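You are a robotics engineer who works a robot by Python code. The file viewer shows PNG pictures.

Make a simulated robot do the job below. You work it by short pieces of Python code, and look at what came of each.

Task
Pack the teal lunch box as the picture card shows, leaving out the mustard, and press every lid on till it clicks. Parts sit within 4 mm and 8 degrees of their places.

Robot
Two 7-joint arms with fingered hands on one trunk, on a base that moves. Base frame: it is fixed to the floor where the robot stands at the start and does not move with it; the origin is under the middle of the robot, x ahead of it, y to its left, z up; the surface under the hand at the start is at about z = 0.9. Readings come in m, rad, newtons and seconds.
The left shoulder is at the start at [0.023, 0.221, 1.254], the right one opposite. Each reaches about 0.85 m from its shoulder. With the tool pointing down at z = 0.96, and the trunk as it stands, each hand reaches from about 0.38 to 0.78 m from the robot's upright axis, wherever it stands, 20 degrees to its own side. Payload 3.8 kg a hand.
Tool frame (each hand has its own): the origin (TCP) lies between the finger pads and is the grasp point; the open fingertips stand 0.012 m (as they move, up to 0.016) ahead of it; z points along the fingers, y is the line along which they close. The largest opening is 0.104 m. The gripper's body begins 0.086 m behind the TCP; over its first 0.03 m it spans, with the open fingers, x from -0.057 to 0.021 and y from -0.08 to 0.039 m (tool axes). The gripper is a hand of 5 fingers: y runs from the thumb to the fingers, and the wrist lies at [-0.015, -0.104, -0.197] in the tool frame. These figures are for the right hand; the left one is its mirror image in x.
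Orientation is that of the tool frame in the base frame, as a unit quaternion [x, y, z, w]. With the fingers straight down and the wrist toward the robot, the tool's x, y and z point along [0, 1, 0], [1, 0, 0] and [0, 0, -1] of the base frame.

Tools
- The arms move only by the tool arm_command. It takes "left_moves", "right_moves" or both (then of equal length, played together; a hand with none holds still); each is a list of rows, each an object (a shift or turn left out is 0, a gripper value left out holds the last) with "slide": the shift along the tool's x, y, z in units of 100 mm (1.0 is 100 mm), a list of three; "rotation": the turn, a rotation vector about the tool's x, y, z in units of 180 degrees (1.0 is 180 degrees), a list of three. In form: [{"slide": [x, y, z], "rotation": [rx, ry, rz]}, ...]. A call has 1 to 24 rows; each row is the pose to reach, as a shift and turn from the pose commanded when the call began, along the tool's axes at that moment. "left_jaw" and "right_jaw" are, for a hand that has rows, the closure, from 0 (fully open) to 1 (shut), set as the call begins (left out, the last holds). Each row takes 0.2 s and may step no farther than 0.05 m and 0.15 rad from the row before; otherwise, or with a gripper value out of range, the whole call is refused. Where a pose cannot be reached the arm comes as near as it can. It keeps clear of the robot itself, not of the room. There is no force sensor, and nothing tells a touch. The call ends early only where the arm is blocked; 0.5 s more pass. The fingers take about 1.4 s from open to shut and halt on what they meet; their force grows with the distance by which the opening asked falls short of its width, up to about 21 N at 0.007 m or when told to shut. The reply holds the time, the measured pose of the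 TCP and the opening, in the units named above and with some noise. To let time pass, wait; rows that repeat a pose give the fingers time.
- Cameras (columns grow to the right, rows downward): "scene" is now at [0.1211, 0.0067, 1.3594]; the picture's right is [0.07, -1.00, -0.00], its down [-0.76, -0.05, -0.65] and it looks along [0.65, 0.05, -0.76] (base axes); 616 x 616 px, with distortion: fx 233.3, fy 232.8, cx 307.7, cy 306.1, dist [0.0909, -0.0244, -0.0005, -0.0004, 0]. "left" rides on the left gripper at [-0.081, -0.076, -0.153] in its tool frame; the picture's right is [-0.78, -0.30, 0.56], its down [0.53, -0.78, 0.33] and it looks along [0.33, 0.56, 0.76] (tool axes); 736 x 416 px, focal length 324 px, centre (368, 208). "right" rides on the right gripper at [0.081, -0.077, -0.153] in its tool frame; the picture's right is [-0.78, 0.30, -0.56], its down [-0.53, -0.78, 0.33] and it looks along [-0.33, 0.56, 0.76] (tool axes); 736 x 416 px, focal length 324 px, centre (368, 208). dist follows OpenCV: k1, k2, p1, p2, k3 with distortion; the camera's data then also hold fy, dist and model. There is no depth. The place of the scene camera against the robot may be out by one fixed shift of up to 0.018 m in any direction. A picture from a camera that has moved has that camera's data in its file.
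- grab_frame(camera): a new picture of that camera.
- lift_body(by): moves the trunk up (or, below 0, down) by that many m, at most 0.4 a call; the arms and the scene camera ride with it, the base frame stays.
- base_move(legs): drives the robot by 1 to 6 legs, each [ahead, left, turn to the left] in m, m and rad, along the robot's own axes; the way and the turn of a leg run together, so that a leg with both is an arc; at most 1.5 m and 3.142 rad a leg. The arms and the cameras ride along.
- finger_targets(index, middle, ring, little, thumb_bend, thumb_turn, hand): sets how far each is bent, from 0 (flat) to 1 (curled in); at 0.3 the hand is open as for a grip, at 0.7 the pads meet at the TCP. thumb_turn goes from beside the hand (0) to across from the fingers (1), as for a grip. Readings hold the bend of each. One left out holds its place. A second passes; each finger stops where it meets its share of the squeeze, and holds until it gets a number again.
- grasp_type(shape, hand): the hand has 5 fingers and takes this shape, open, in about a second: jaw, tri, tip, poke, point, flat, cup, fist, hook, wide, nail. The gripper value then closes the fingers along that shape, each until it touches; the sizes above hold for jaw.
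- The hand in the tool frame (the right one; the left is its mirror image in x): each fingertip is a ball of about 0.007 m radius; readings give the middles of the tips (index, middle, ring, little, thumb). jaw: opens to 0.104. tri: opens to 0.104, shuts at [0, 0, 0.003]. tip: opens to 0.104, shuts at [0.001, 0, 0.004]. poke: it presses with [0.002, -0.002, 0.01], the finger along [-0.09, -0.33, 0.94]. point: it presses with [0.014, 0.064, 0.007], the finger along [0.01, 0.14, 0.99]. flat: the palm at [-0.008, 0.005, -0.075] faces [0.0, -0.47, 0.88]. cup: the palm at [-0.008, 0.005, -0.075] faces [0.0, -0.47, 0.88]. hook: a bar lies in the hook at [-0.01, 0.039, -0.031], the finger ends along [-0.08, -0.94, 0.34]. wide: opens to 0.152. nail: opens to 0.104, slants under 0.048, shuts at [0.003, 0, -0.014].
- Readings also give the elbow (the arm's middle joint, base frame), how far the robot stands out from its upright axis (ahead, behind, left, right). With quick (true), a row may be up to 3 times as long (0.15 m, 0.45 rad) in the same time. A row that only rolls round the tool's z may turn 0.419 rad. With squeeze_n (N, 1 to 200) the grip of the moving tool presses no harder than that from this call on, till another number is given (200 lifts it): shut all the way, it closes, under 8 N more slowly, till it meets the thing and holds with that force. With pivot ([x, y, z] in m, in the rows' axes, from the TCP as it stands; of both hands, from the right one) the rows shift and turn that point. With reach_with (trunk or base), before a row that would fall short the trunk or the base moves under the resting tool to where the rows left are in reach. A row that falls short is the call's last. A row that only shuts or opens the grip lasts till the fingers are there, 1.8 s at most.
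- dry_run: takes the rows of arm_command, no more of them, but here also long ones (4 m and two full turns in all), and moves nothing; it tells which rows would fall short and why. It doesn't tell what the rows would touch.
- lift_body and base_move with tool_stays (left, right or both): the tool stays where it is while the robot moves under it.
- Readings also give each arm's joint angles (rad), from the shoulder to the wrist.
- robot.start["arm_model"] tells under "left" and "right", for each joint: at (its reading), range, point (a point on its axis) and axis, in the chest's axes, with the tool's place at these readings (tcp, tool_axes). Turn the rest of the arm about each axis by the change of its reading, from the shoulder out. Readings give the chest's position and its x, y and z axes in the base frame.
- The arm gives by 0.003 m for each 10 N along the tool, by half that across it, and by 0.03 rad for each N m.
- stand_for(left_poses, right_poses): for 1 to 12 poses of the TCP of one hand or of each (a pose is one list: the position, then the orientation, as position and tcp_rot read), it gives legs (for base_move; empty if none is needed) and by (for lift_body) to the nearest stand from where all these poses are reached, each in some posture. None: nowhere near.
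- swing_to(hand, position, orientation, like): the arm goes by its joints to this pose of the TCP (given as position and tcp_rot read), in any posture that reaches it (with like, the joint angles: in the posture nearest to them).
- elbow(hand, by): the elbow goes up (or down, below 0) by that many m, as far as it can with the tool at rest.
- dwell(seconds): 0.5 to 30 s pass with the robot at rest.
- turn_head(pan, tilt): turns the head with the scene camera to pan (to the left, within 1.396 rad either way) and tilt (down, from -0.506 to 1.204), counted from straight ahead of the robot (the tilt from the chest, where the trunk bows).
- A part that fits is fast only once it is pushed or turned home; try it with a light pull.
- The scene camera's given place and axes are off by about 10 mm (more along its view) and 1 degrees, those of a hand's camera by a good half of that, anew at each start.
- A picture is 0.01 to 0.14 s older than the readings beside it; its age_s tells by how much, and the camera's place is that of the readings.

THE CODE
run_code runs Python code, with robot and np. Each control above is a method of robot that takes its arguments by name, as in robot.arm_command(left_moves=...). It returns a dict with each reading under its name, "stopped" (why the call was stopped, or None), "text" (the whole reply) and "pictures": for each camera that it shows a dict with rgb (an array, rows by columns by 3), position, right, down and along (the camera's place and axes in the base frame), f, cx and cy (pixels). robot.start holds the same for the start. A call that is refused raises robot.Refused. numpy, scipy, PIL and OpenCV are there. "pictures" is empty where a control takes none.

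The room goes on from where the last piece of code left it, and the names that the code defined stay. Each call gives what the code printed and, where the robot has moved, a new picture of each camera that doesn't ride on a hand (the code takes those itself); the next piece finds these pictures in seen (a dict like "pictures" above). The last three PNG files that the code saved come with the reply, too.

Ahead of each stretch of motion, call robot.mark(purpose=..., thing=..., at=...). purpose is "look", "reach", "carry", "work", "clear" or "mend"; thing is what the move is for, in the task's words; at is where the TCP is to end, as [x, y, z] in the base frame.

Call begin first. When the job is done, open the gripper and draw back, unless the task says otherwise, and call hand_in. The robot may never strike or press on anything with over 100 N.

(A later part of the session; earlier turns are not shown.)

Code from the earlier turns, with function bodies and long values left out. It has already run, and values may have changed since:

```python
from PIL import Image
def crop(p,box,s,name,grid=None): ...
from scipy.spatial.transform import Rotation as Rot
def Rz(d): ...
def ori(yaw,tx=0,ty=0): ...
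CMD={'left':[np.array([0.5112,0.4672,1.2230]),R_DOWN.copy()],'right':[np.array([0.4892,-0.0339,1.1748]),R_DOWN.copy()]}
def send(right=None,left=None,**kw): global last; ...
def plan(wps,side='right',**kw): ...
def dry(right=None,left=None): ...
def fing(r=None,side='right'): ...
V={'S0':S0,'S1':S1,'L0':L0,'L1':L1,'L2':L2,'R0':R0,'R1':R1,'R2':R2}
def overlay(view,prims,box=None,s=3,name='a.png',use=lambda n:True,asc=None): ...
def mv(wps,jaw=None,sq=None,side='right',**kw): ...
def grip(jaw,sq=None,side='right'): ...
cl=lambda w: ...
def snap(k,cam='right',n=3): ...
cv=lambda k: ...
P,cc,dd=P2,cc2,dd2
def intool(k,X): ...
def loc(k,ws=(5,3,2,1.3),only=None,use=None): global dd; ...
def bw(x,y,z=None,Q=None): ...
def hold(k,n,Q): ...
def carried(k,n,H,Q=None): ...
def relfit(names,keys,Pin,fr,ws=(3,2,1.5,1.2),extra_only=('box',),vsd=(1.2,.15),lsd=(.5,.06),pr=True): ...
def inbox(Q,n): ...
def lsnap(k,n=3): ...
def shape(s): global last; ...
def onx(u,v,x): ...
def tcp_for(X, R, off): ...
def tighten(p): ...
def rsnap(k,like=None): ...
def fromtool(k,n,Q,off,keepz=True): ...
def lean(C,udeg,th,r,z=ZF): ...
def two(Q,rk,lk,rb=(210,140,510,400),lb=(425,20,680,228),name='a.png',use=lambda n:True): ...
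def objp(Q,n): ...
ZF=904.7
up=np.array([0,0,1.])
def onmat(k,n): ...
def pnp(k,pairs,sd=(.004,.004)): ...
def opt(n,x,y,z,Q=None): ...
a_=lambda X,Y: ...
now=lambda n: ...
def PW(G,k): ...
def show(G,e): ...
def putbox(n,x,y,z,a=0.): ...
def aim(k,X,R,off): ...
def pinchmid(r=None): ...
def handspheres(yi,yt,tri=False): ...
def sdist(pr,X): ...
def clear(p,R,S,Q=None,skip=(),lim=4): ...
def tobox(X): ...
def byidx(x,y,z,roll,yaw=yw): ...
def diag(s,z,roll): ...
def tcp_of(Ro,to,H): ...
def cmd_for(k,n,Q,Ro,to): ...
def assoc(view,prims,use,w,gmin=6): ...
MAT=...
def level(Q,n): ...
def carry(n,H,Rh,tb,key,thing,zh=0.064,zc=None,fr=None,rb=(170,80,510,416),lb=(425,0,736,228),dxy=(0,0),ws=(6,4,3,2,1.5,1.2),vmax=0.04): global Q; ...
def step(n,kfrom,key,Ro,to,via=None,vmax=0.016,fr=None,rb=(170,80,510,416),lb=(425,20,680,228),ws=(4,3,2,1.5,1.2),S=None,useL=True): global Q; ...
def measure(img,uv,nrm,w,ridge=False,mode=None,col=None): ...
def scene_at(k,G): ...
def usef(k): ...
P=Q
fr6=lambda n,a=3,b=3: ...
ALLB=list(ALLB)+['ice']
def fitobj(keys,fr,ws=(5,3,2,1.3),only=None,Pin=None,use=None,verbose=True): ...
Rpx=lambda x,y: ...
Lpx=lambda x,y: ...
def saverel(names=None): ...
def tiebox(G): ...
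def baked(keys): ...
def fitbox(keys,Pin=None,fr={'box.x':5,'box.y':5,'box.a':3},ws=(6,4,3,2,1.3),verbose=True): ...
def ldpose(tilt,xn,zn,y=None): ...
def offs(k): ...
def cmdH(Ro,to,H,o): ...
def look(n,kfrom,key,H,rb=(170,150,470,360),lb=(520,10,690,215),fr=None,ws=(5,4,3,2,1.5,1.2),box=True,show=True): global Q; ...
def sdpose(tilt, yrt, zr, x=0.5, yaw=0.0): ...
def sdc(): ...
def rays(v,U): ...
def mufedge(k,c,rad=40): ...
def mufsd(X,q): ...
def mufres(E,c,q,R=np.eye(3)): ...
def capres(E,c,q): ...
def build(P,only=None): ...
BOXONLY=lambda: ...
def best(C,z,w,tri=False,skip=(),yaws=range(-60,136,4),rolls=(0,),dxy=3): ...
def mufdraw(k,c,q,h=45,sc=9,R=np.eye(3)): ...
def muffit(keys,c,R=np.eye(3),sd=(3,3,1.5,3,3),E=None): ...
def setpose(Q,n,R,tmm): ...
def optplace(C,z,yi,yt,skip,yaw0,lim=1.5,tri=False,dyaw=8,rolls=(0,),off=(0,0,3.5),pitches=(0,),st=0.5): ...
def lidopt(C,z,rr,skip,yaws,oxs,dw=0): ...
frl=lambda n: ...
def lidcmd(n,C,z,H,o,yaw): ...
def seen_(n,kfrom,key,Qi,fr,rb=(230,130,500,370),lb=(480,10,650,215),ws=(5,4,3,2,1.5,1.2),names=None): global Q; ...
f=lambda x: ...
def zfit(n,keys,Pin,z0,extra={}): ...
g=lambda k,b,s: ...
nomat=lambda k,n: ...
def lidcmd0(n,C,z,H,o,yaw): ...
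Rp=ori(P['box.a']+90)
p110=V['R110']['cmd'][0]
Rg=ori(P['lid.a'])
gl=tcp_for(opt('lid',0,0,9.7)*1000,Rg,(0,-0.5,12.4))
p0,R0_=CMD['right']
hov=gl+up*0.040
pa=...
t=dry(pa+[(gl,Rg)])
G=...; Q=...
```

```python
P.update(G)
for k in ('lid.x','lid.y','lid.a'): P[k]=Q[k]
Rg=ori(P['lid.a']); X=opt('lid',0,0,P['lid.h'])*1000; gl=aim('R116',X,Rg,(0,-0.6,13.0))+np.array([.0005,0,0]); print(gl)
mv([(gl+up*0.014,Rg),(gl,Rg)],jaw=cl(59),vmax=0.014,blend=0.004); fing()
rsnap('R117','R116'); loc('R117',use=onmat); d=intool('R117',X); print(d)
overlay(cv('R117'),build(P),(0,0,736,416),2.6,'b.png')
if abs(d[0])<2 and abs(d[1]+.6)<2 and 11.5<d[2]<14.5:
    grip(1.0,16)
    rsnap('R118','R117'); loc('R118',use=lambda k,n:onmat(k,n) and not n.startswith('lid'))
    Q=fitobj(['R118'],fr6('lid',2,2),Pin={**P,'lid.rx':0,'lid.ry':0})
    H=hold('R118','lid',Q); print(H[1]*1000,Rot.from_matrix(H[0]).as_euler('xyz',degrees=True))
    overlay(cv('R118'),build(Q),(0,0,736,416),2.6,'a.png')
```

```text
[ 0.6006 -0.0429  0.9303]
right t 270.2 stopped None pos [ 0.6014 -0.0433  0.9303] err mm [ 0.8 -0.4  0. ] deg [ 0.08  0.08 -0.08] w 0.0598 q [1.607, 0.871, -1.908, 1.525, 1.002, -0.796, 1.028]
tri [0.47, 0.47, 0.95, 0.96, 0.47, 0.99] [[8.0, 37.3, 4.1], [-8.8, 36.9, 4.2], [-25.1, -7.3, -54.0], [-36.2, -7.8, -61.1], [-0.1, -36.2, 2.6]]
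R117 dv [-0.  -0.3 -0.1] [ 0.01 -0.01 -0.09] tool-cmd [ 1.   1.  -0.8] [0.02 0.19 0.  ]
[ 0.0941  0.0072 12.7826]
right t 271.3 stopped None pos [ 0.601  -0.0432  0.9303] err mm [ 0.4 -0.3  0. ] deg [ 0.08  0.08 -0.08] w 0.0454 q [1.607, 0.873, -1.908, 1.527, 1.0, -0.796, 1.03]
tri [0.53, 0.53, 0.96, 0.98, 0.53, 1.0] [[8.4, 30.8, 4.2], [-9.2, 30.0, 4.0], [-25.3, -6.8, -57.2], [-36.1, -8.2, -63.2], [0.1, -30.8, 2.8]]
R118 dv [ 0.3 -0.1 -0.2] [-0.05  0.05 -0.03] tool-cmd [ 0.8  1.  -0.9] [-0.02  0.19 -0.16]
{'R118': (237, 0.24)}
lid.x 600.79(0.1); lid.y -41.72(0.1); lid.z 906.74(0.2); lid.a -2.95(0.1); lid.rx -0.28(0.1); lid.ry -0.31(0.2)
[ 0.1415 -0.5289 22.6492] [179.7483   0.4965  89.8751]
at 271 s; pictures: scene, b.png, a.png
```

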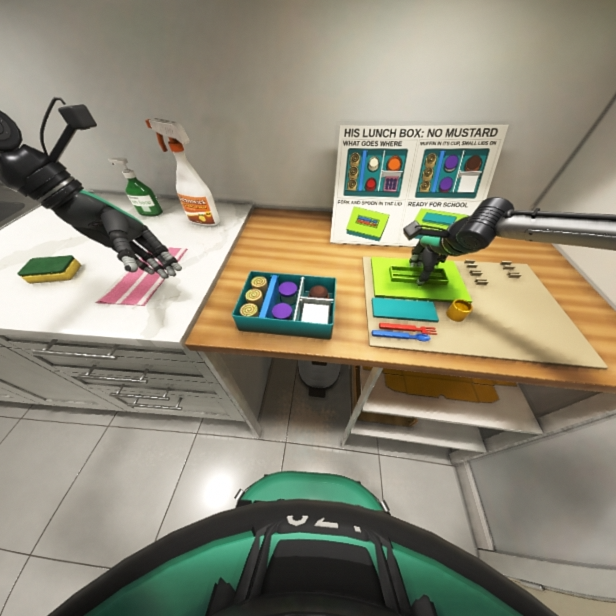

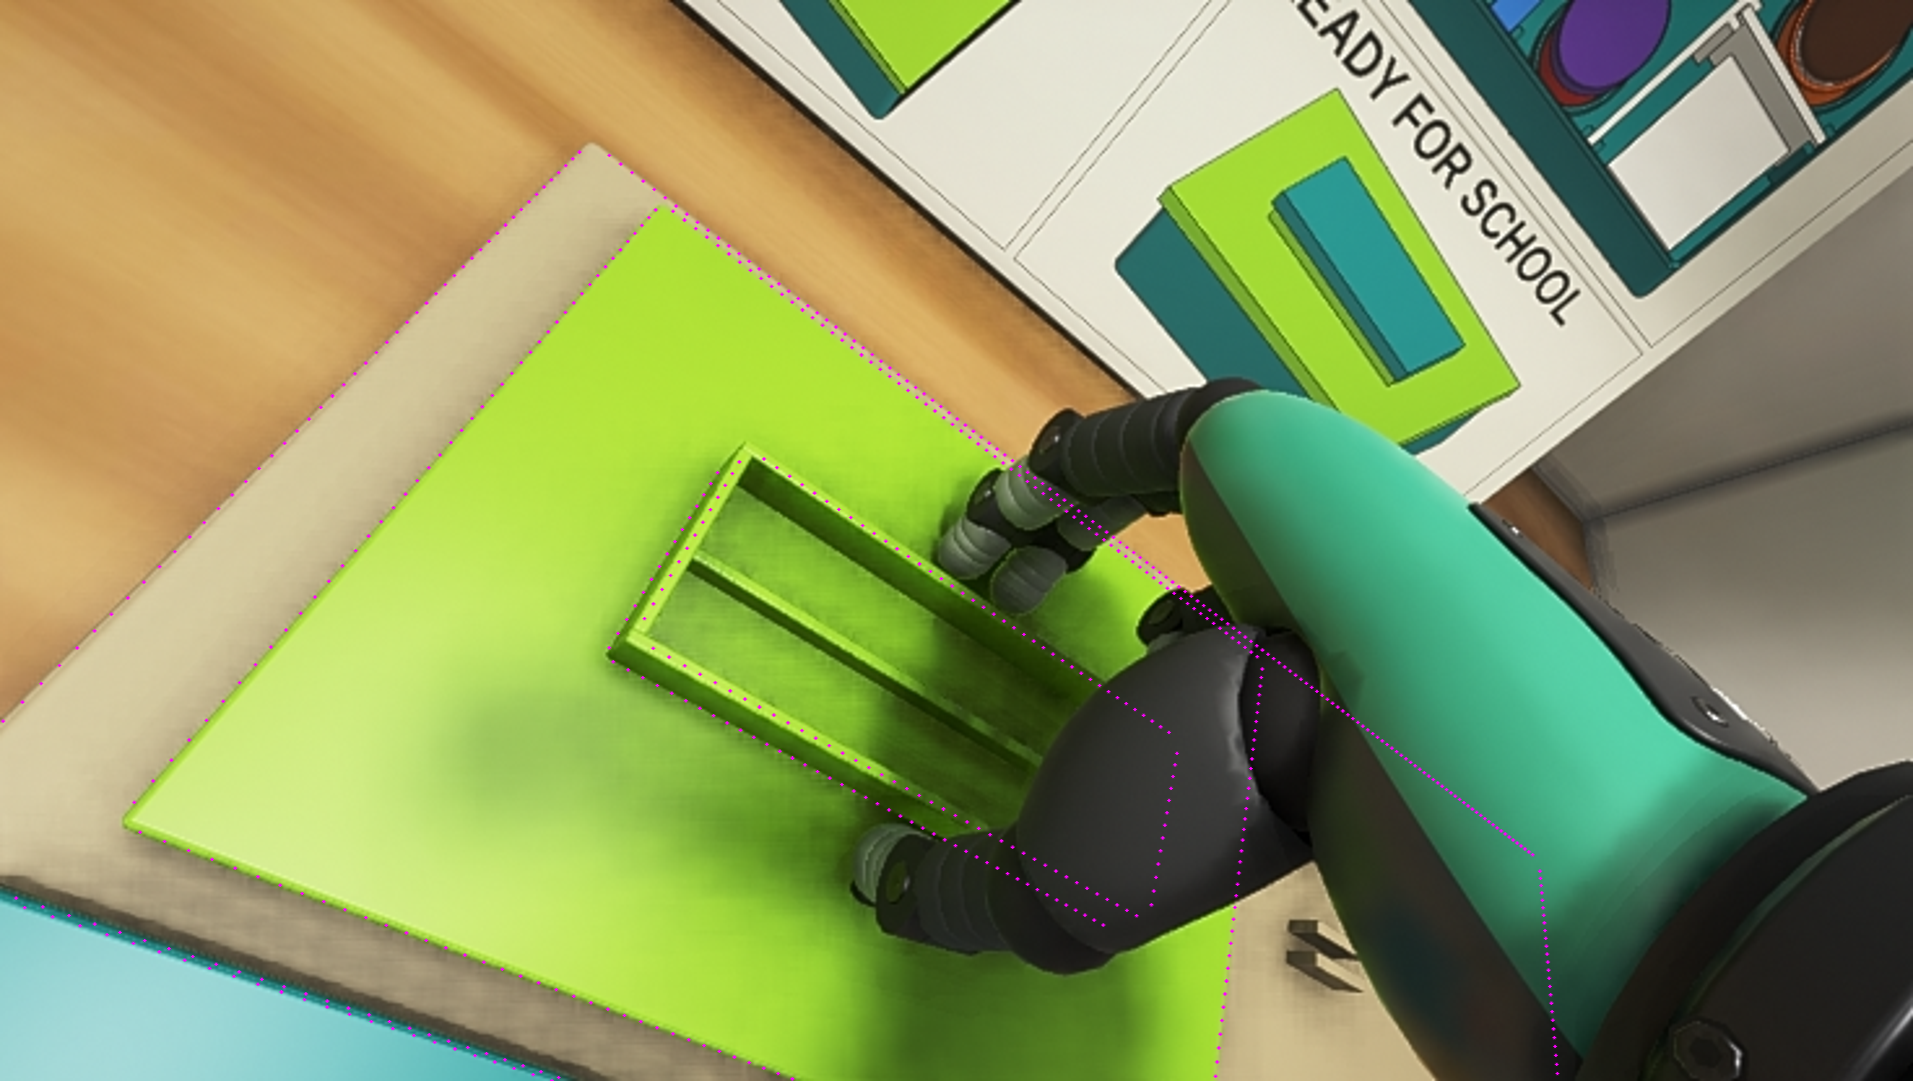

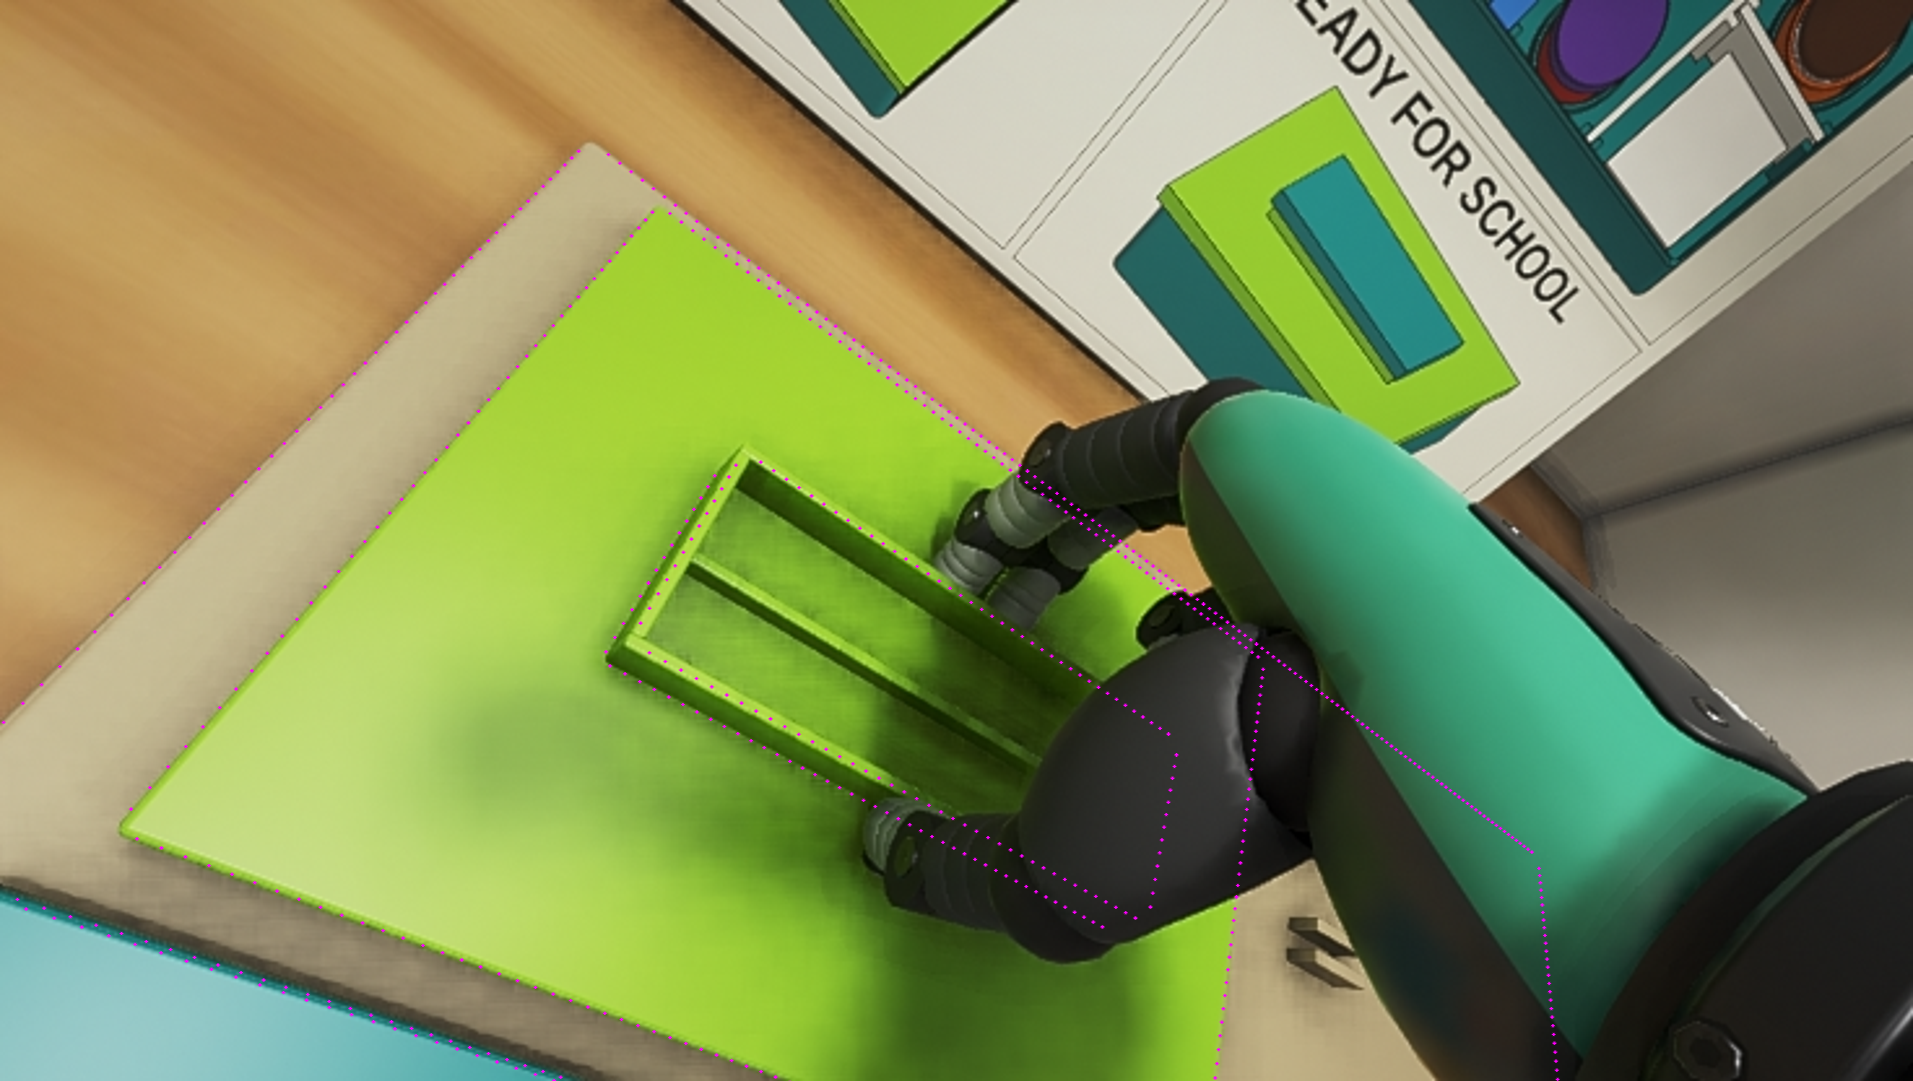

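```python
p0,R0_=CMD['right']
robot.mark(purpose='carry',thing='green lid',at=bw(0,0,975.5).tolist())
r=send([(p0+up*d,R0_) for d in (0.002,0.010,0.024,0.036,0.042)]); fing()
rsnap('R119','R118'); loc('R119',use=lambda k,n:onmat(k,n) and not n.startswith('lid'))
Q=fitobj(['R119'],fr6('lid',2,2),Pin=carried('R119','lid',H,P),ws=(6,4,3,2,1.3))
H=hold('R119','lid',Q); print(H[1]*1000,Rot.from_matrix(H[0]).as_euler('xyz',degrees=True))
overlay(cv('R119'),build(Q),(0,0,736,416),2.6,'b.png')
if abs(Q['lid.rx'])<3 and abs(Q['lid.ry'])<3:
    Ro=Rz(P['box.a']); Rh=Ro@H[0].T; hov=bw(0,0,966)-Rh@H[1]-np.array([.0005,.0012,0]); p0,R0_=CMD['right']
    pa=plan([(np.r_[p0[0]-.004,p0[1]+.015,1.004],R0_),(np.r_[hov[0]+.004,hov[1]-.012,1.004],Rh),(hov,Rh)],blend=[0.016,0.012],vmax=0.035)
    t=dry(pa+[(hov-up*.025,Rh)]).split('\n')[0]; print(len(pa),t)
    if t.startswith('every'):
        send(pa); fing(); MAT.discard('lid')
        rsnap('R120','R63'); lsnap('L120'); snap('S120','scene'); Q=carried('R120','lid',H,P)
        overlay(cv('R120'),build(Q),(0,0,736,416),2.6,'b.png'); overlay(cv('L120'),build(Q),(400,0,736,260),5,'a.png')
```

```text
right t 272.8 stopped None pos [ 0.6009 -0.0442  0.9724] err mm [ 0.3 -1.3  0.1] deg [ 0.08  0.08 -0.08] w 0.0436 q [1.669, 0.906, -1.866, 1.573, 1.065, -0.874, 0.97]
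tri [0.53, 0.53, 1.0, 1.0, 0.54, 1.0] [[8.3, 29.0, 3.8], [-8.6, 29.4, 4.1], [-23.8, -4.1, -64.8], [-37.0, -6.3, -69.3], [0.9, -31.7, 2.9]]
R119 dv [ 0.1  0.6 -0.4] [ 0.   -0.04 -0.  ] tool-cmd [ 1.1  0.4 -0.7] [ 0.12  0.16 -0.17]
{'R119': (240, 0.14)}
lid.x 600.79(0.1); lid.y -42.20(0.1); lid.z 949.18(0.2); lid.a -3.22(0.1); lid.rx -0.30(0.1); lid.ry -0.52(0.2)
[ 0.2075 -0.8977 22.3814] [179.5971   0.6819  90.1202]
13 every row is in reach
right t 275.9 stopped None pos [0.4773 0.2834 0.9892] err mm [-0.9  0.2  0.8] deg [-0.1  -0.18  0.04] w 0.0433 q [1.691, 0.204, -1.806, 1.696, 0.962, -1.363, 1.684]
tri [0.53, 0.53, 1.0, 1.0, 0.54, 1.0] [[8.3, 29.0, 3.8], [-8.6, 29.4, 4.1], [-23.8, -4.1, -64.8], [-37.0, -6.3, -69.3], [0.9, -31.7, 2.9]]
at 276 s; pictures: scene, b.png, a.png
```

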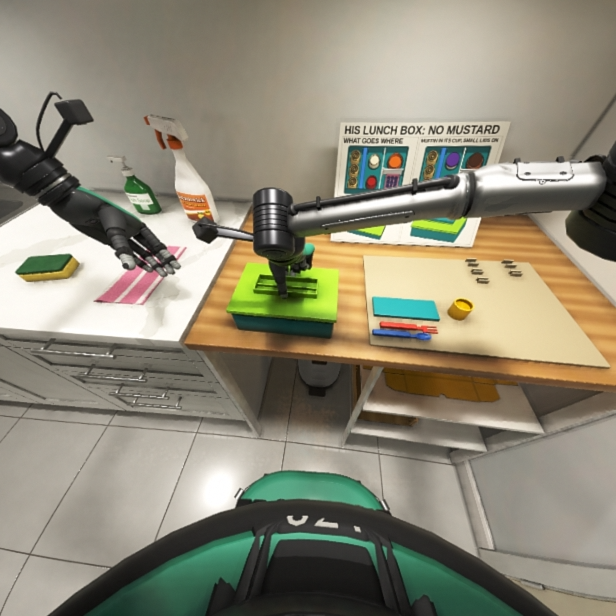

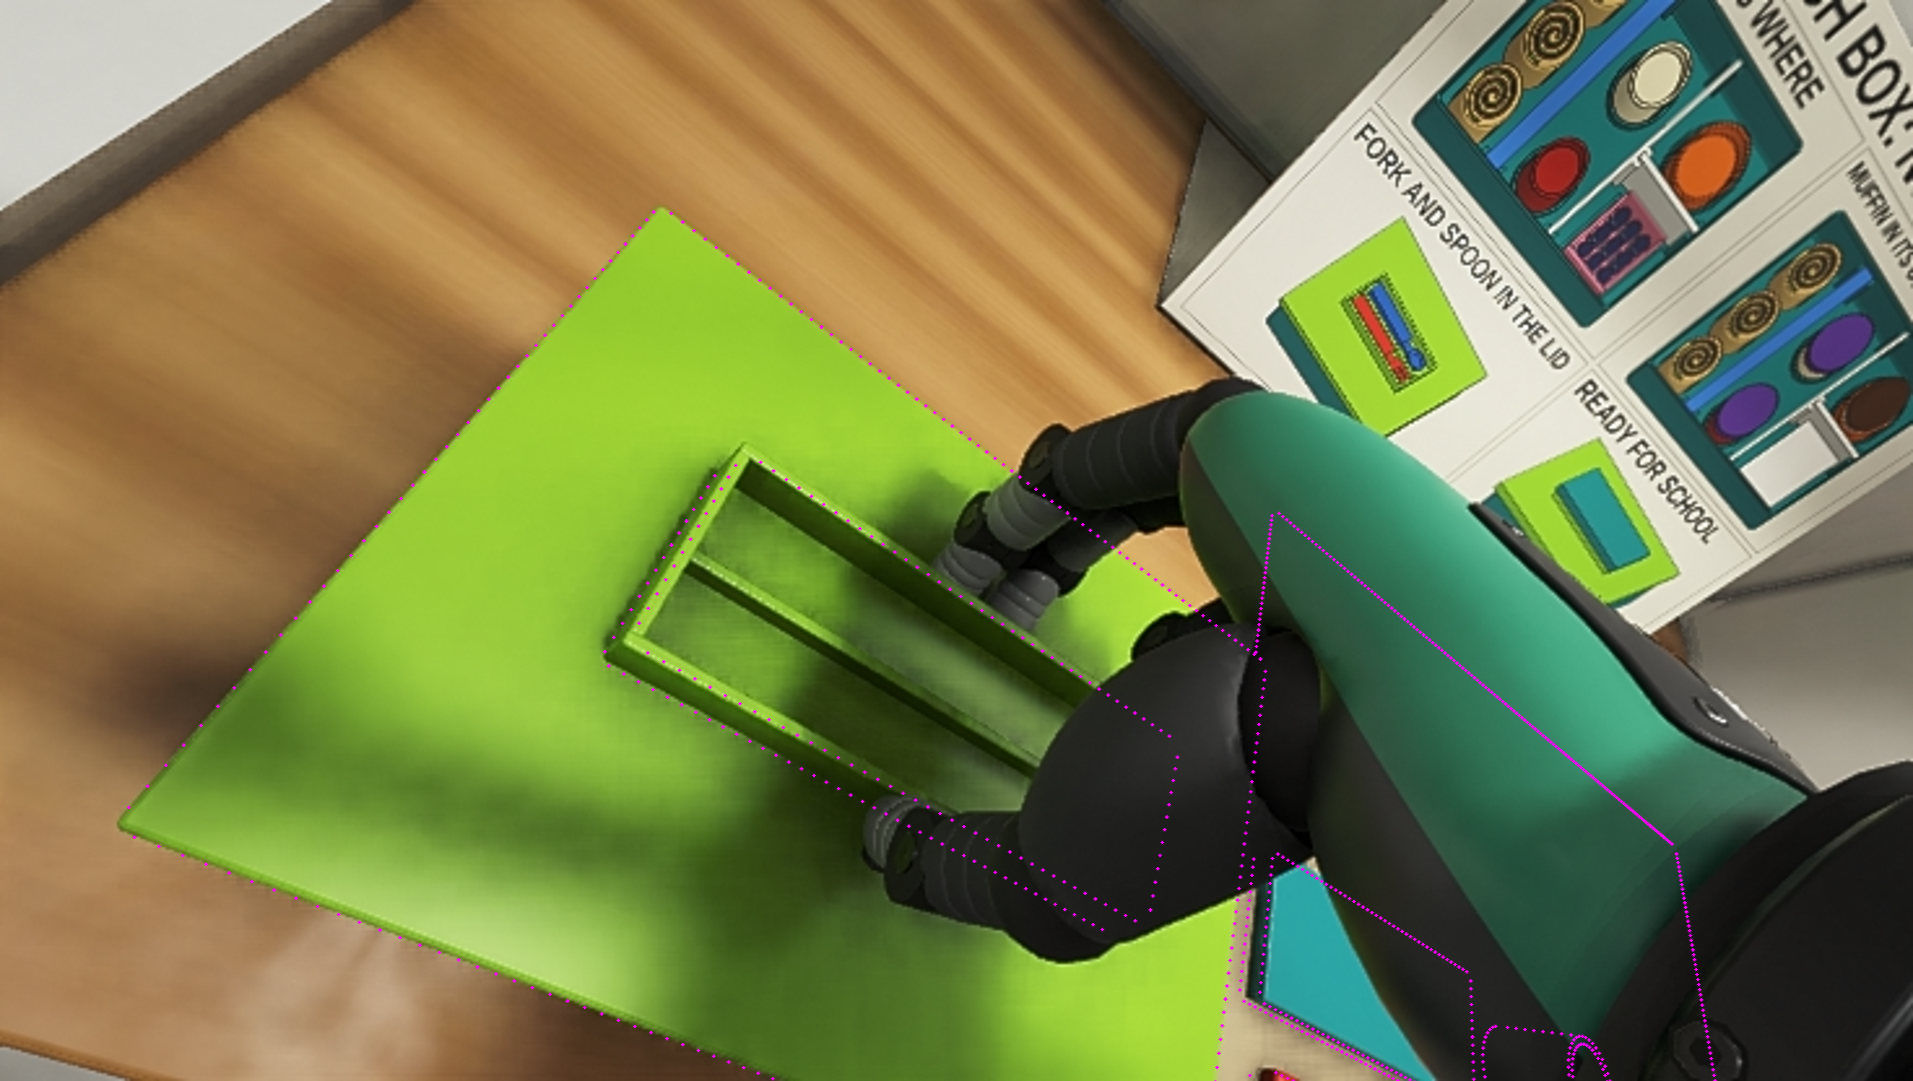

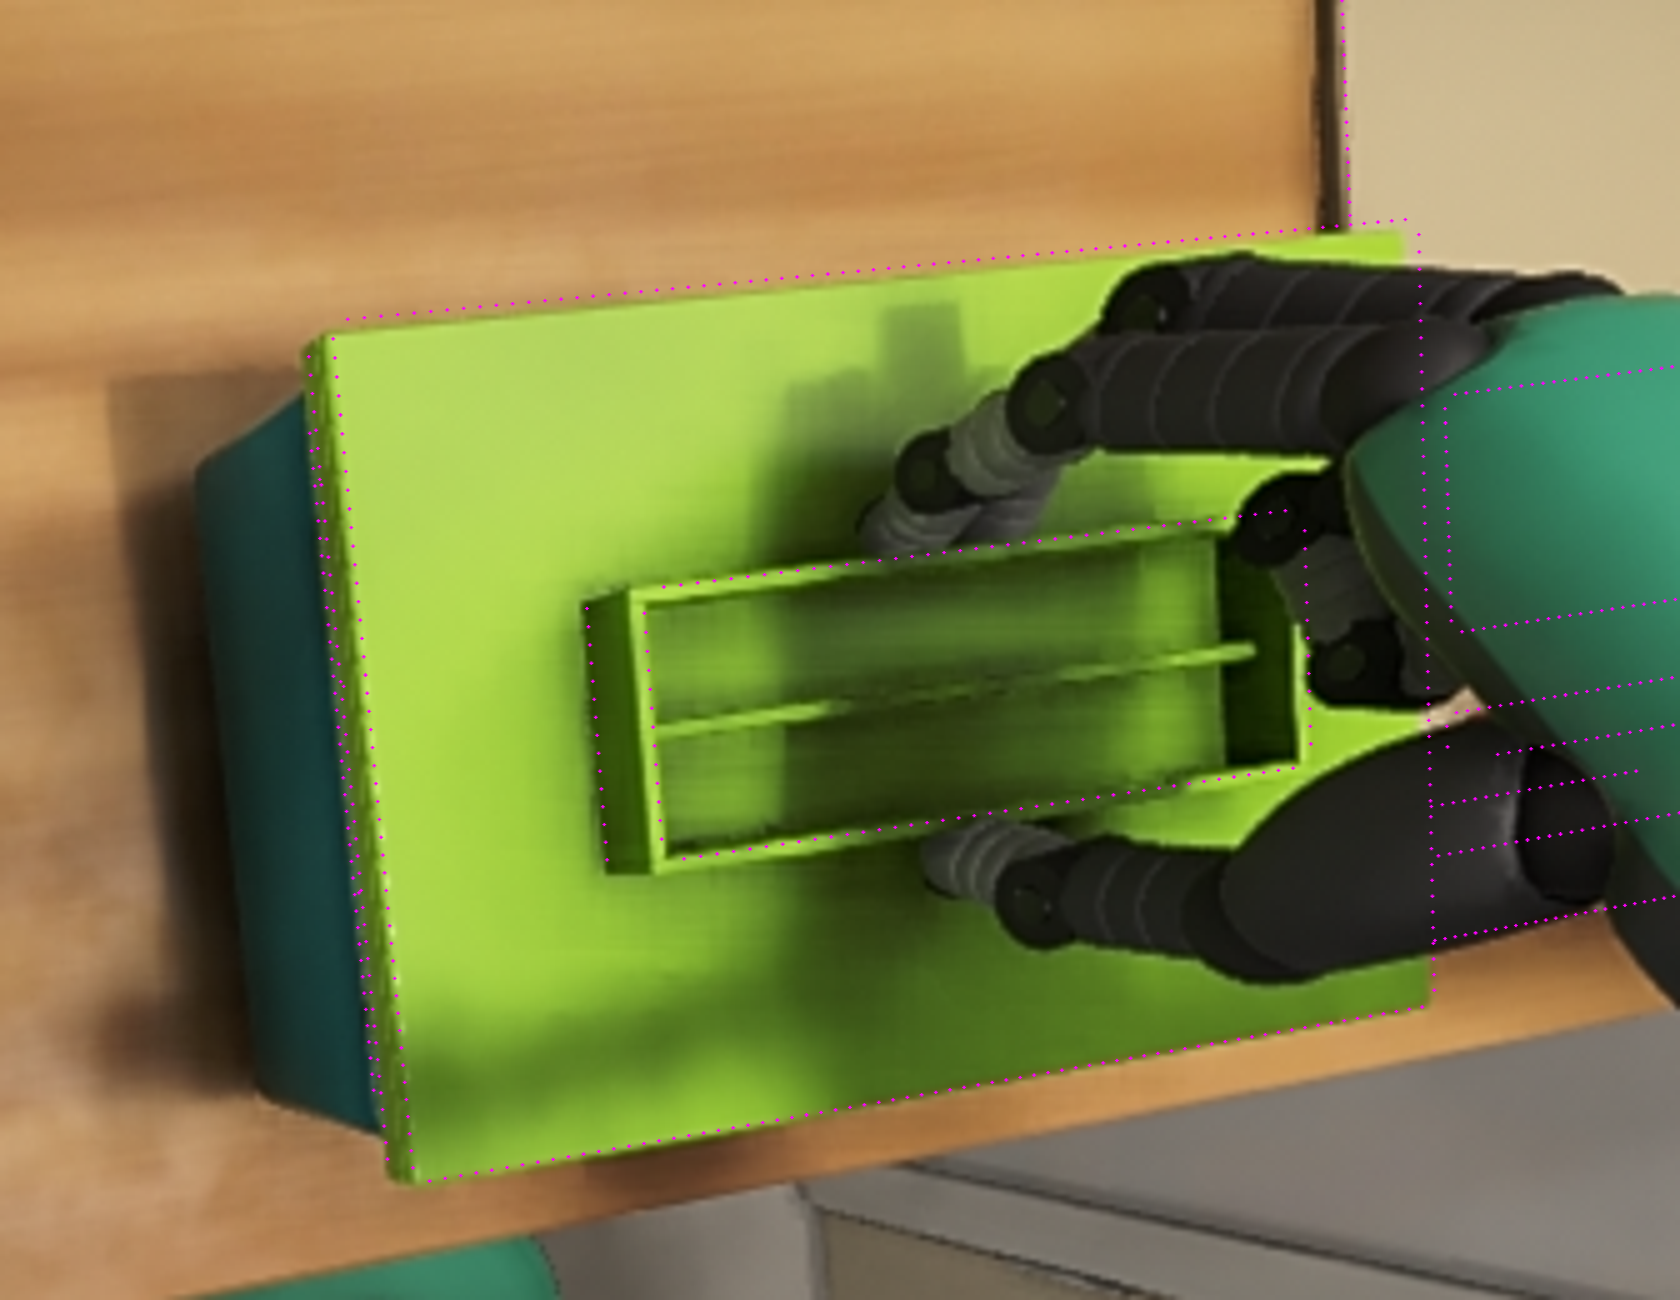

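```python
print([ (p['name'],p['edges'],p['trim']) for p in build(P) if p['name'].startswith('lid') or p['name'].startswith('cov')])
def lidfit(key,Qi,extra={},pr=True,ws=(4,3,2,1.5,1.2)):
    dd['L'+key]=dd['L116'].copy()
    G=relfit(['lid'],['R'+key,'L'+key],Qi,{**fr6('lid',3,2),**extra},ws=ws,extra_only=('cov','must','fork','spoon'),lsd=(.1,.01),pr=pr)
    return G
def corners(Q,n='lid',lx=None,ly=None):
    lx=lx or P['box.lx']; ly=ly or P['box.ly']
    for sx,sy in ((1,1),(1,-1),(-1,1),(-1,-1)):
        v=tobox(opt(n,sx*lx/2,sy*ly/2,0,Q)); print((sx,sy),(v-[sx*lx/2,sy*ly/2,0]).round(1),end='  ')
    print()
Q=lidfit('120',Q); corners(Q)
Qd=lidfit('120',Q,{'lid.lx':.6,'lid.ly':.6,'lid.tx':.4,'lid.ty':.6}); corners(Qd); print({k:round(Qd[k],2) for k in('lid.lx','lid.ly','lid.tx','lid.ty')})
overlay(cv('L120'),build(Q),(430,30,720,250),6,'a.png')
dd['S120']=np.zeros(6)
overlay(cv('S120'),build(Q),(215,250,355,345),10,'b.png')
```

```text
[('lid', 'tb', 0.003), ('cov', 'tb', 0.003), ('lid/tray', 'b', 0.002), ('lid/tr', 'tr', 0.004)]
{'R120': (292, 0.18), 'L120': (331, 0.17)}
  R120 [-0.99 -0.32  0.47 -0.04 -0.07 -0.07]  L120 [ 0.01  0.   -0.    0.   -0.   -0.  ]
  lid x -0.9 y -0.4 z 966.8 tilt 0.1 0.3 yaw 0.1 {'x': 0.1, 'y': 0.3, 'z': 0.3, 'a': 0.1, 'rx': 0.1, 'ry': 0.2}
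(1, 1) [ -1.1  -0.1 966.7]  (1, -1) [ -0.6  -0.2 966.3]  (-1, 1) [ -1.2  -0.5 967.4]  (-1, -1) [ -0.6  -0.6 967. ]  
{'R120': (292, 0.18), 'L120': (330, 0.17)}
  R120 [-0.94 -0.19  0.51 -0.04 -0.06 -0.06]  L120 [ 0.01  0.   -0.    0.   -0.   -0.  ]
  lid x -0.9 y -0.2 z 967.0 tilt 0.1 0.3 yaw 0.2 {'x': 0.1, 'y': 0.5, 'z': 0.6, 'a': 0.1, 'rx': 0.1, 'ry': 0.2, 'lx': 0.3, 'ly': 0.4, 'tx': 0.2, 'ty': 0.4}
(1, 1) [ -1.1  -0.  966.9]  (1, -1) [ -0.6   0.  966.4]  (-1, 1) [ -1.2  -0.4 967.7]  (-1, -1) [ -0.6  -0.4 967.2]  
{'lid.lx': 152.69, 'lid.ly': 222.42, 'lid.tx': 49.26, 'lid.ty': 136.0}
at 276 s; pictures: a.png, b.png
```

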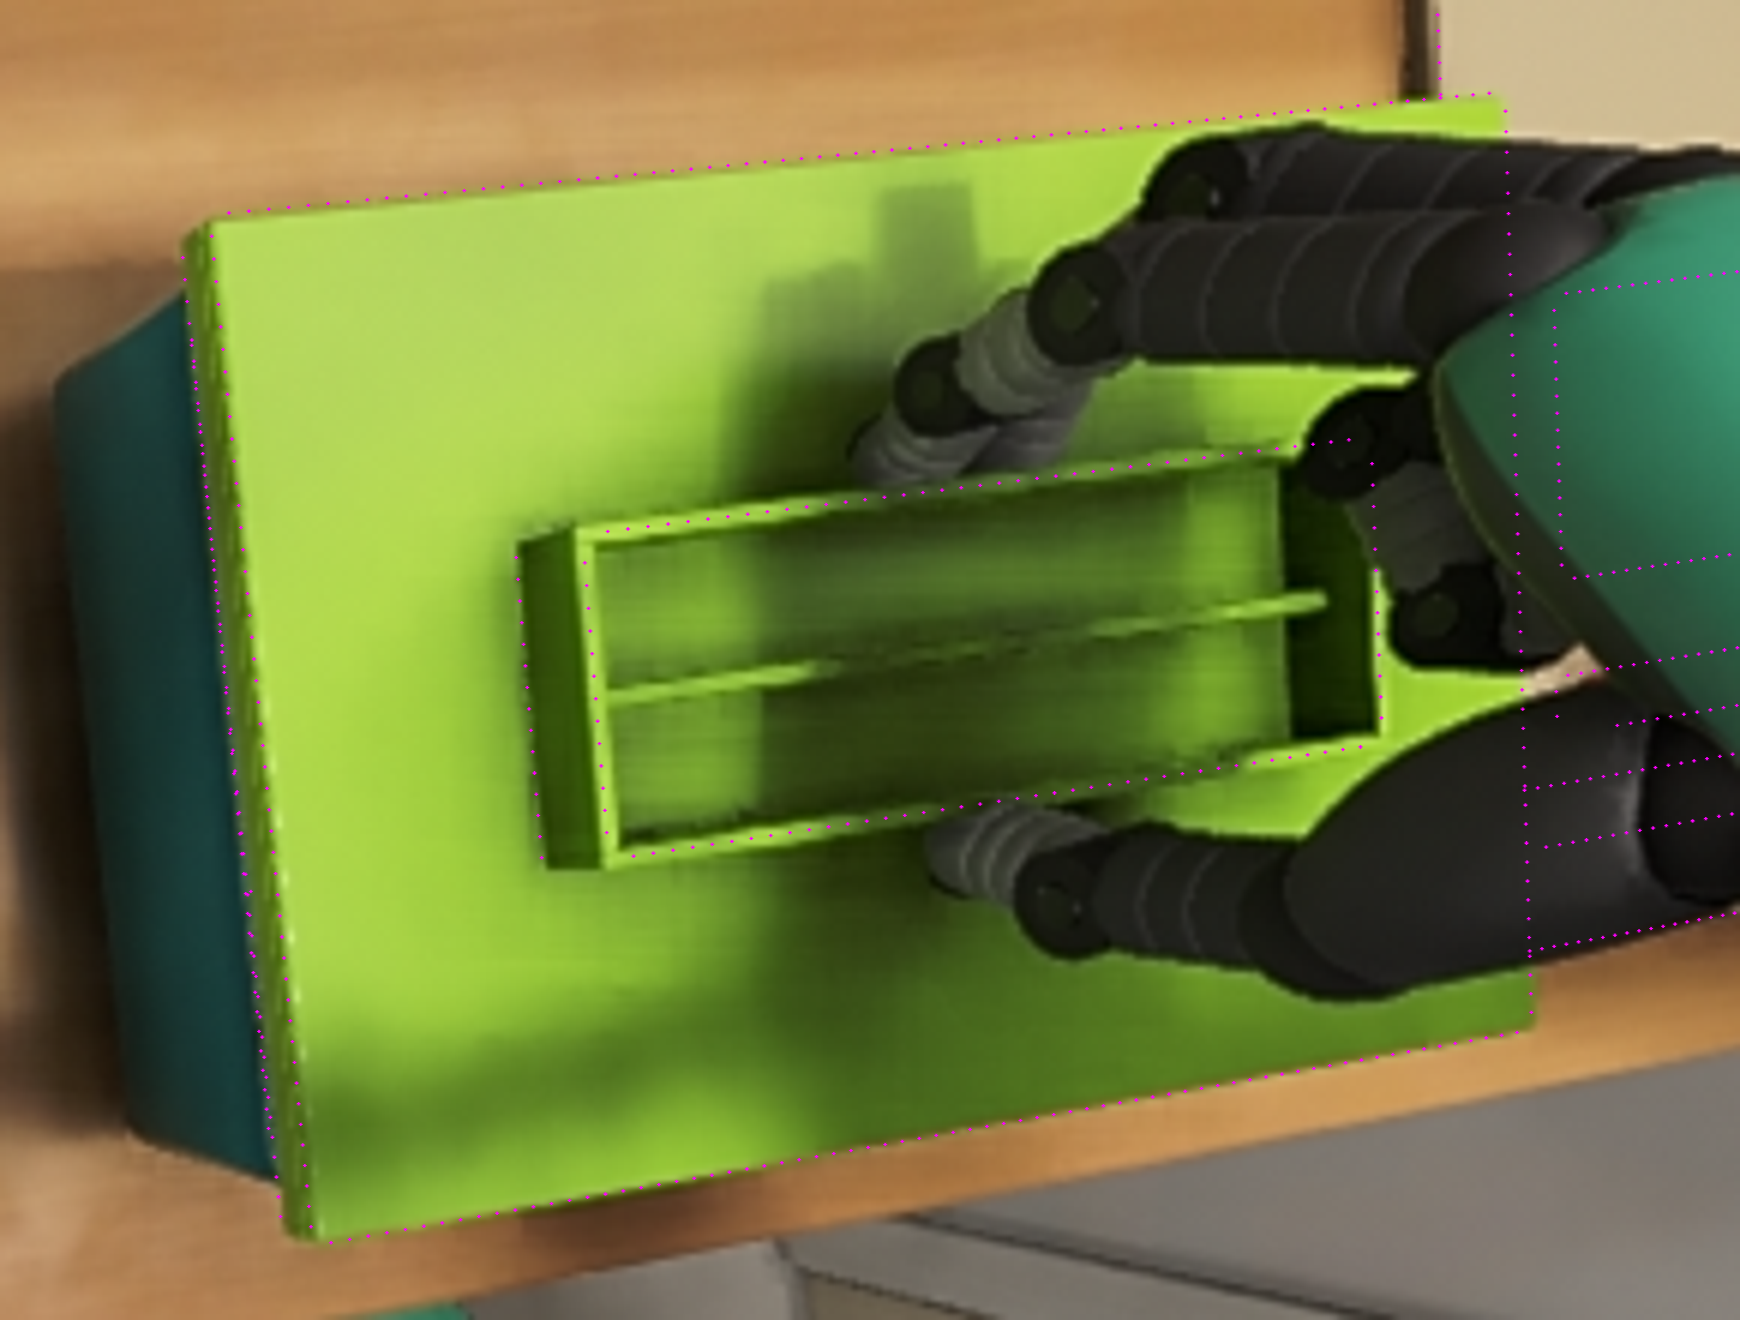

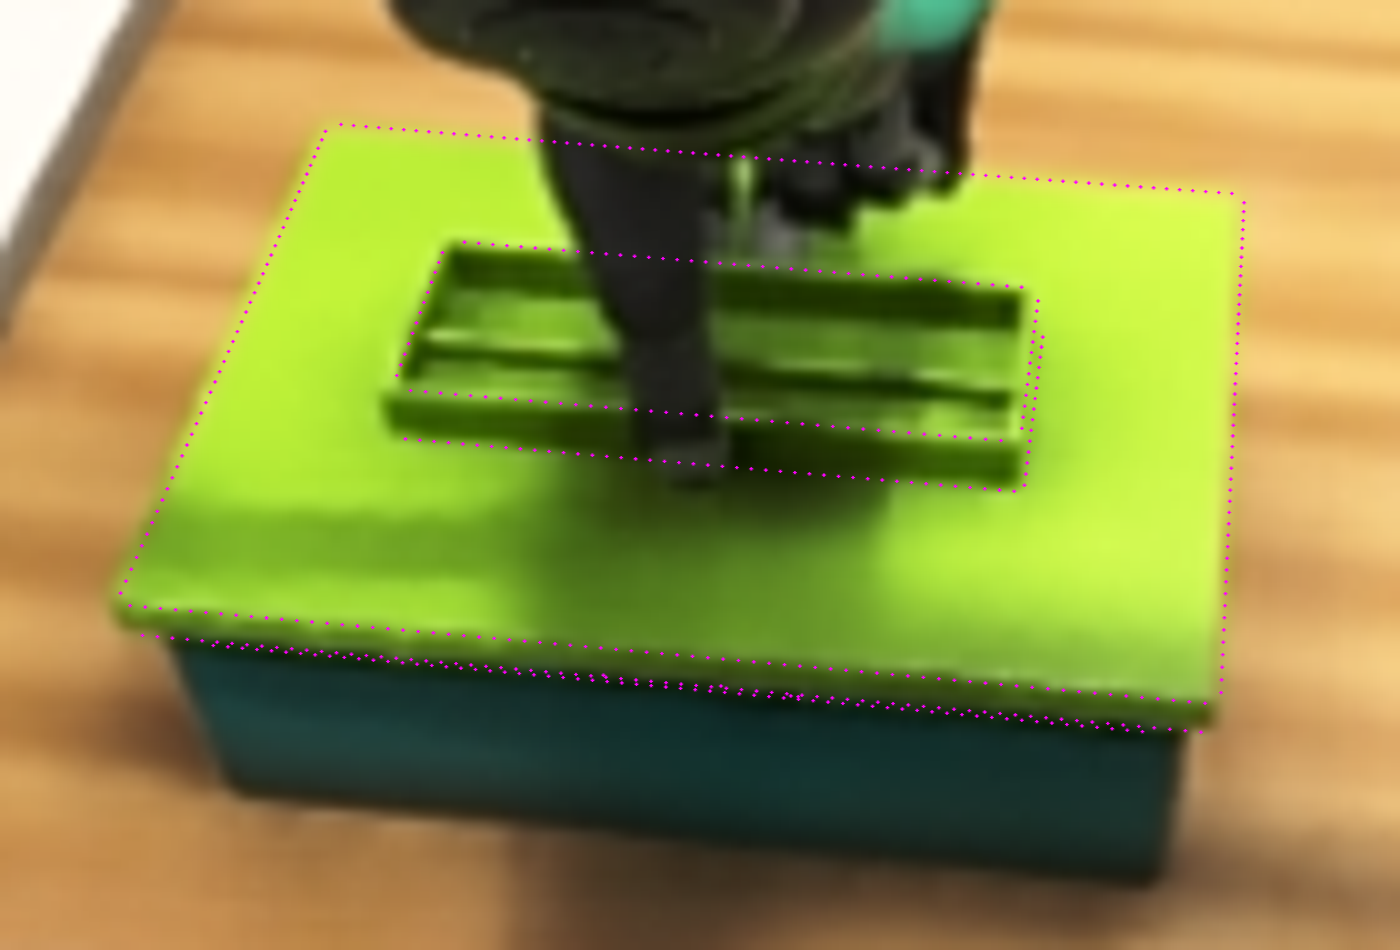

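```python
H=hold('R120','lid',Q); o=offs('R120')
w=cmdH(Rz(P['box.a']),bw(0,0,959.3),H,o); print((w[0]-CMD['right'][0])*1000)
mv([w],vmax=0.004); fing()
rsnap('R121','R120'); lsnap('L121'); Q=lidfit('121',carried('R121','lid',H,P)); corners(Q)
overlay(cv('L121'),build(Q),(430,30,720,250),6,'a.png')
```

```text
[ 0.7751  0.3451 -7.5359]
right t 276.8 stopped None pos [0.4792 0.2831 0.9811] err mm [ 0.2 -0.5  0.3] deg [0.01 0.1  0.19] w 0.0433 q [1.676, 0.201, -1.815, 1.689, 0.946, -1.354, 1.688]
tri [0.53, 0.53, 1.0, 1.0, 0.54, 1.0] [[8.3, 29.0, 3.8], [-8.6, 29.4, 4.1], [-23.8, -4.1, -64.8], [-37.0, -6.3, -69.3], [0.9, -31.7, 2.9]]
{'R121': (286, 0.22), 'L121': (339, 0.21)}
  R121 [ 0.43 -1.05  0.34 -0.05  0.01 -0.12]  L121 [-0.01  0.01 -0.   -0.   -0.    0.  ]
  lid x -0.3 y -1.3 z 957.8 tilt -0.1 0.5 yaw 0.2 {'x': 0.1, 'y': 0.3, 'z': 0.3, 'a': 0.1, 'rx': 0.1, 'ry': 0.2}
(1, 1) [ -0.7  -1.  957.1]  (1, -1) [  0.1  -1.  957.4]  (-1, 1) [ -0.8  -1.6 958.3]  (-1, -1) [  0.1  -1.6 958.6]
at 277 s; pictures: scene, a.png
```

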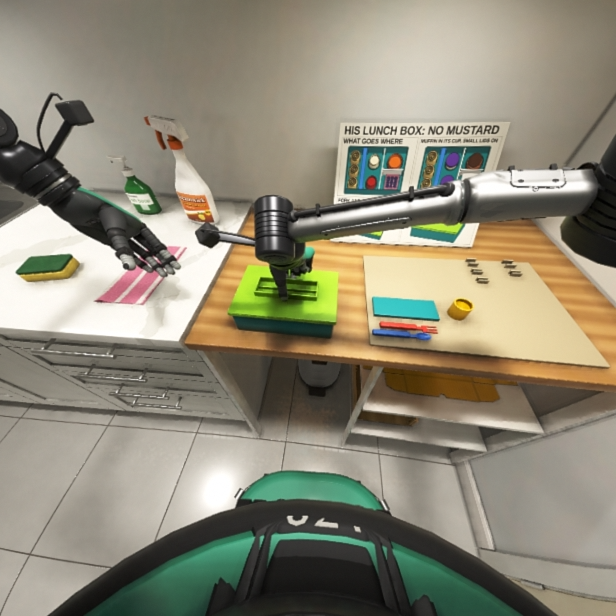

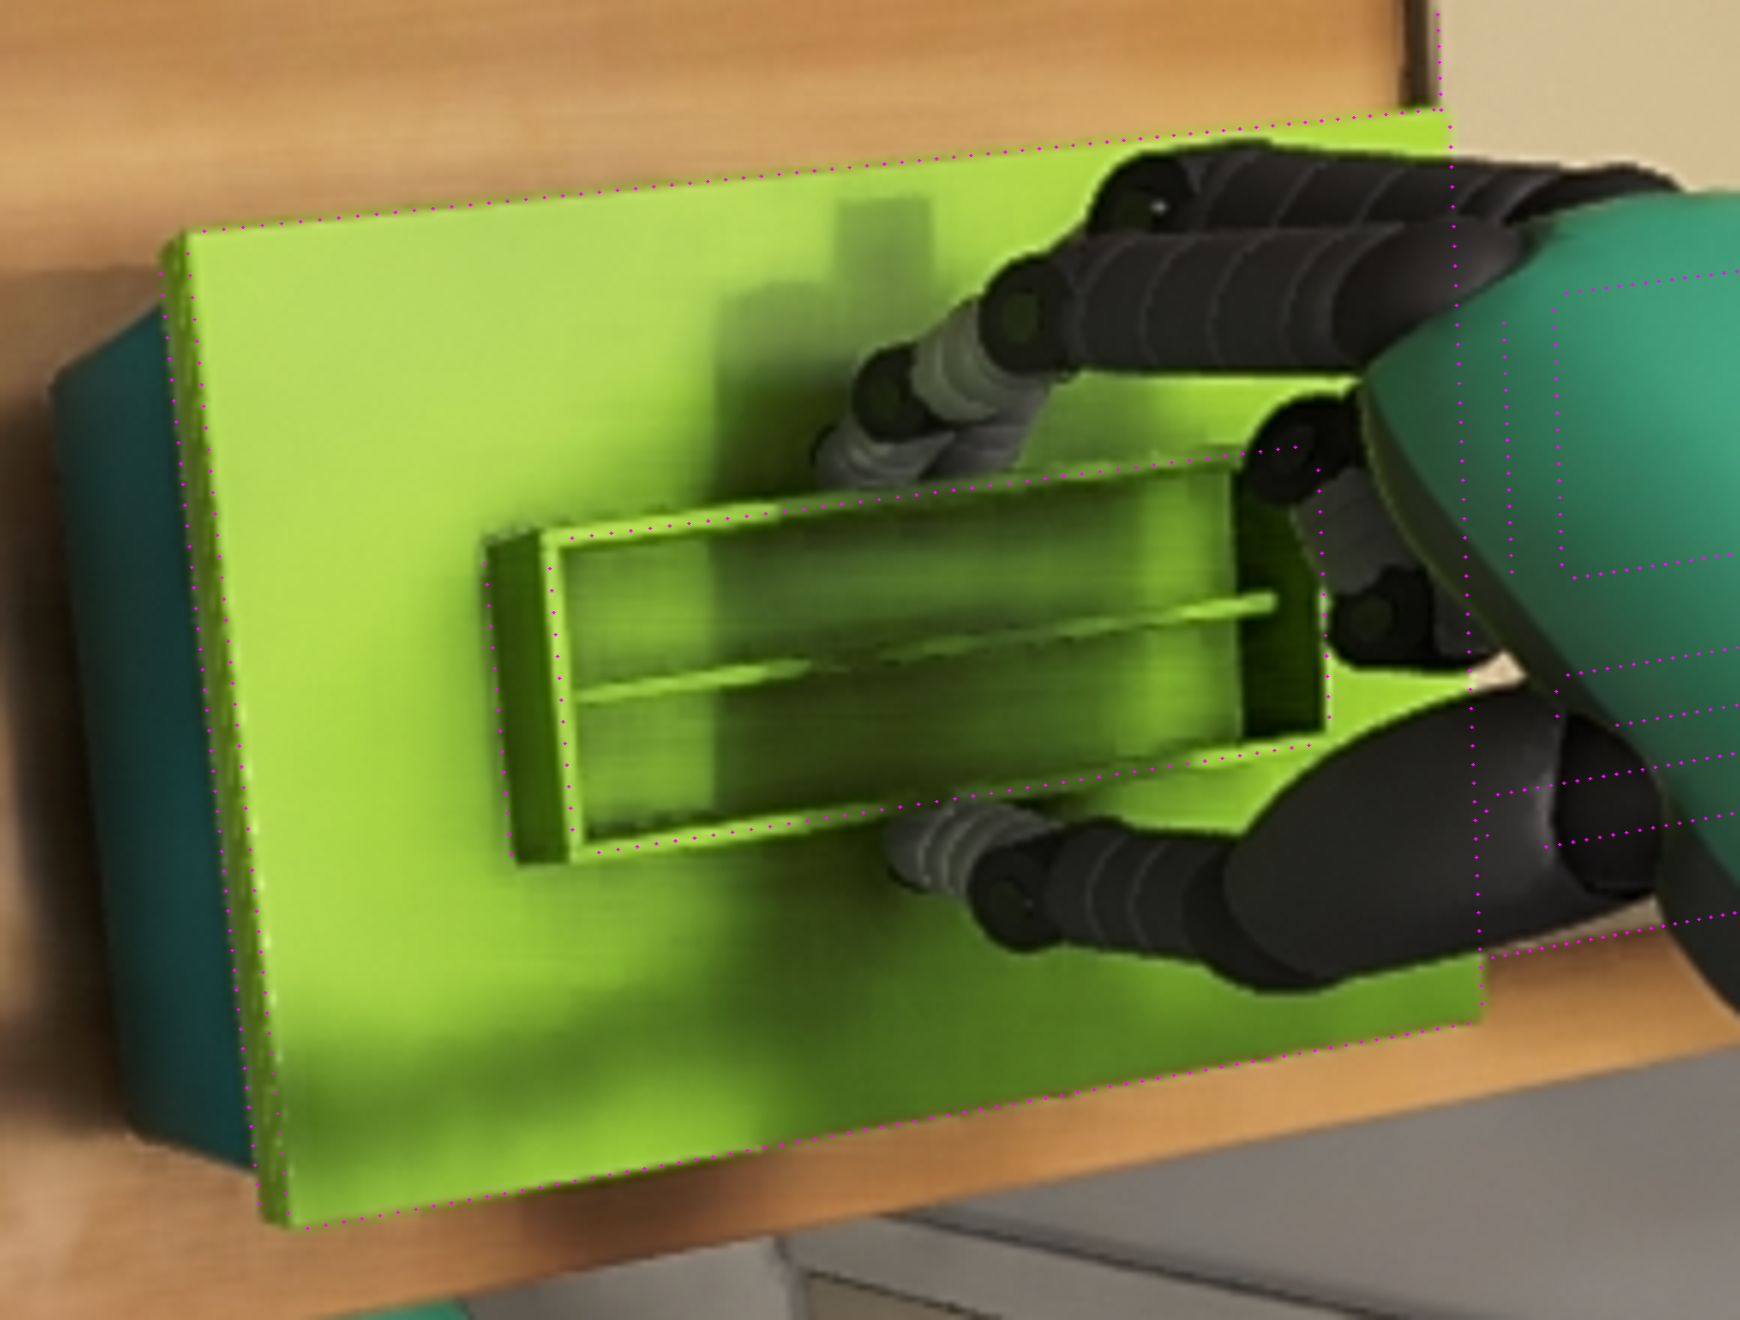

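```python
import inspect
rsnap('R122',like='R121'); lsnap('L122')
Qc=carried('R122','lid',H,Q)
print('carried',inbox(Qc,'lid'))
Q2=lidfit('122',Qc)
corners(Q2)
overlay(cv('R122'),build(Q2),None,2,'a.png'); overlay(cv('L122'),build(Q2),None,2,'b.png')
Image.fromarray(V['L122']['rgb']).resize((1472,832),Image.BICUBIC).save('c.png')
```

```text
carried x -0.4 y -1.4 z 957.7 tilt -0.1 0.4 yaw 0.2
{'R122': (284, 0.21), 'L122': (339, 0.2)}
  R122 [ 0.45 -1.04  0.44 -0.05  0.01 -0.11]  L122 [-0.01  0.01 -0.01 -0.   -0.    0.  ]
  lid x -0.3 y -1.3 z 957.9 tilt -0.1 0.5 yaw 0.2 {'x': 0.1, 'y': 0.3, 'z': 0.3, 'a': 0.1, 'rx': 0.1, 'ry': 0.2}
(1, 1) [ -0.7  -0.9 957.2]  (1, -1) [  0.2  -1.  957.5]  (-1, 1) [ -0.8  -1.5 958.4]  (-1, -1) [  0.1  -1.6 958.6]
at 277 s; pictures: a.png, b.png, c.png
```

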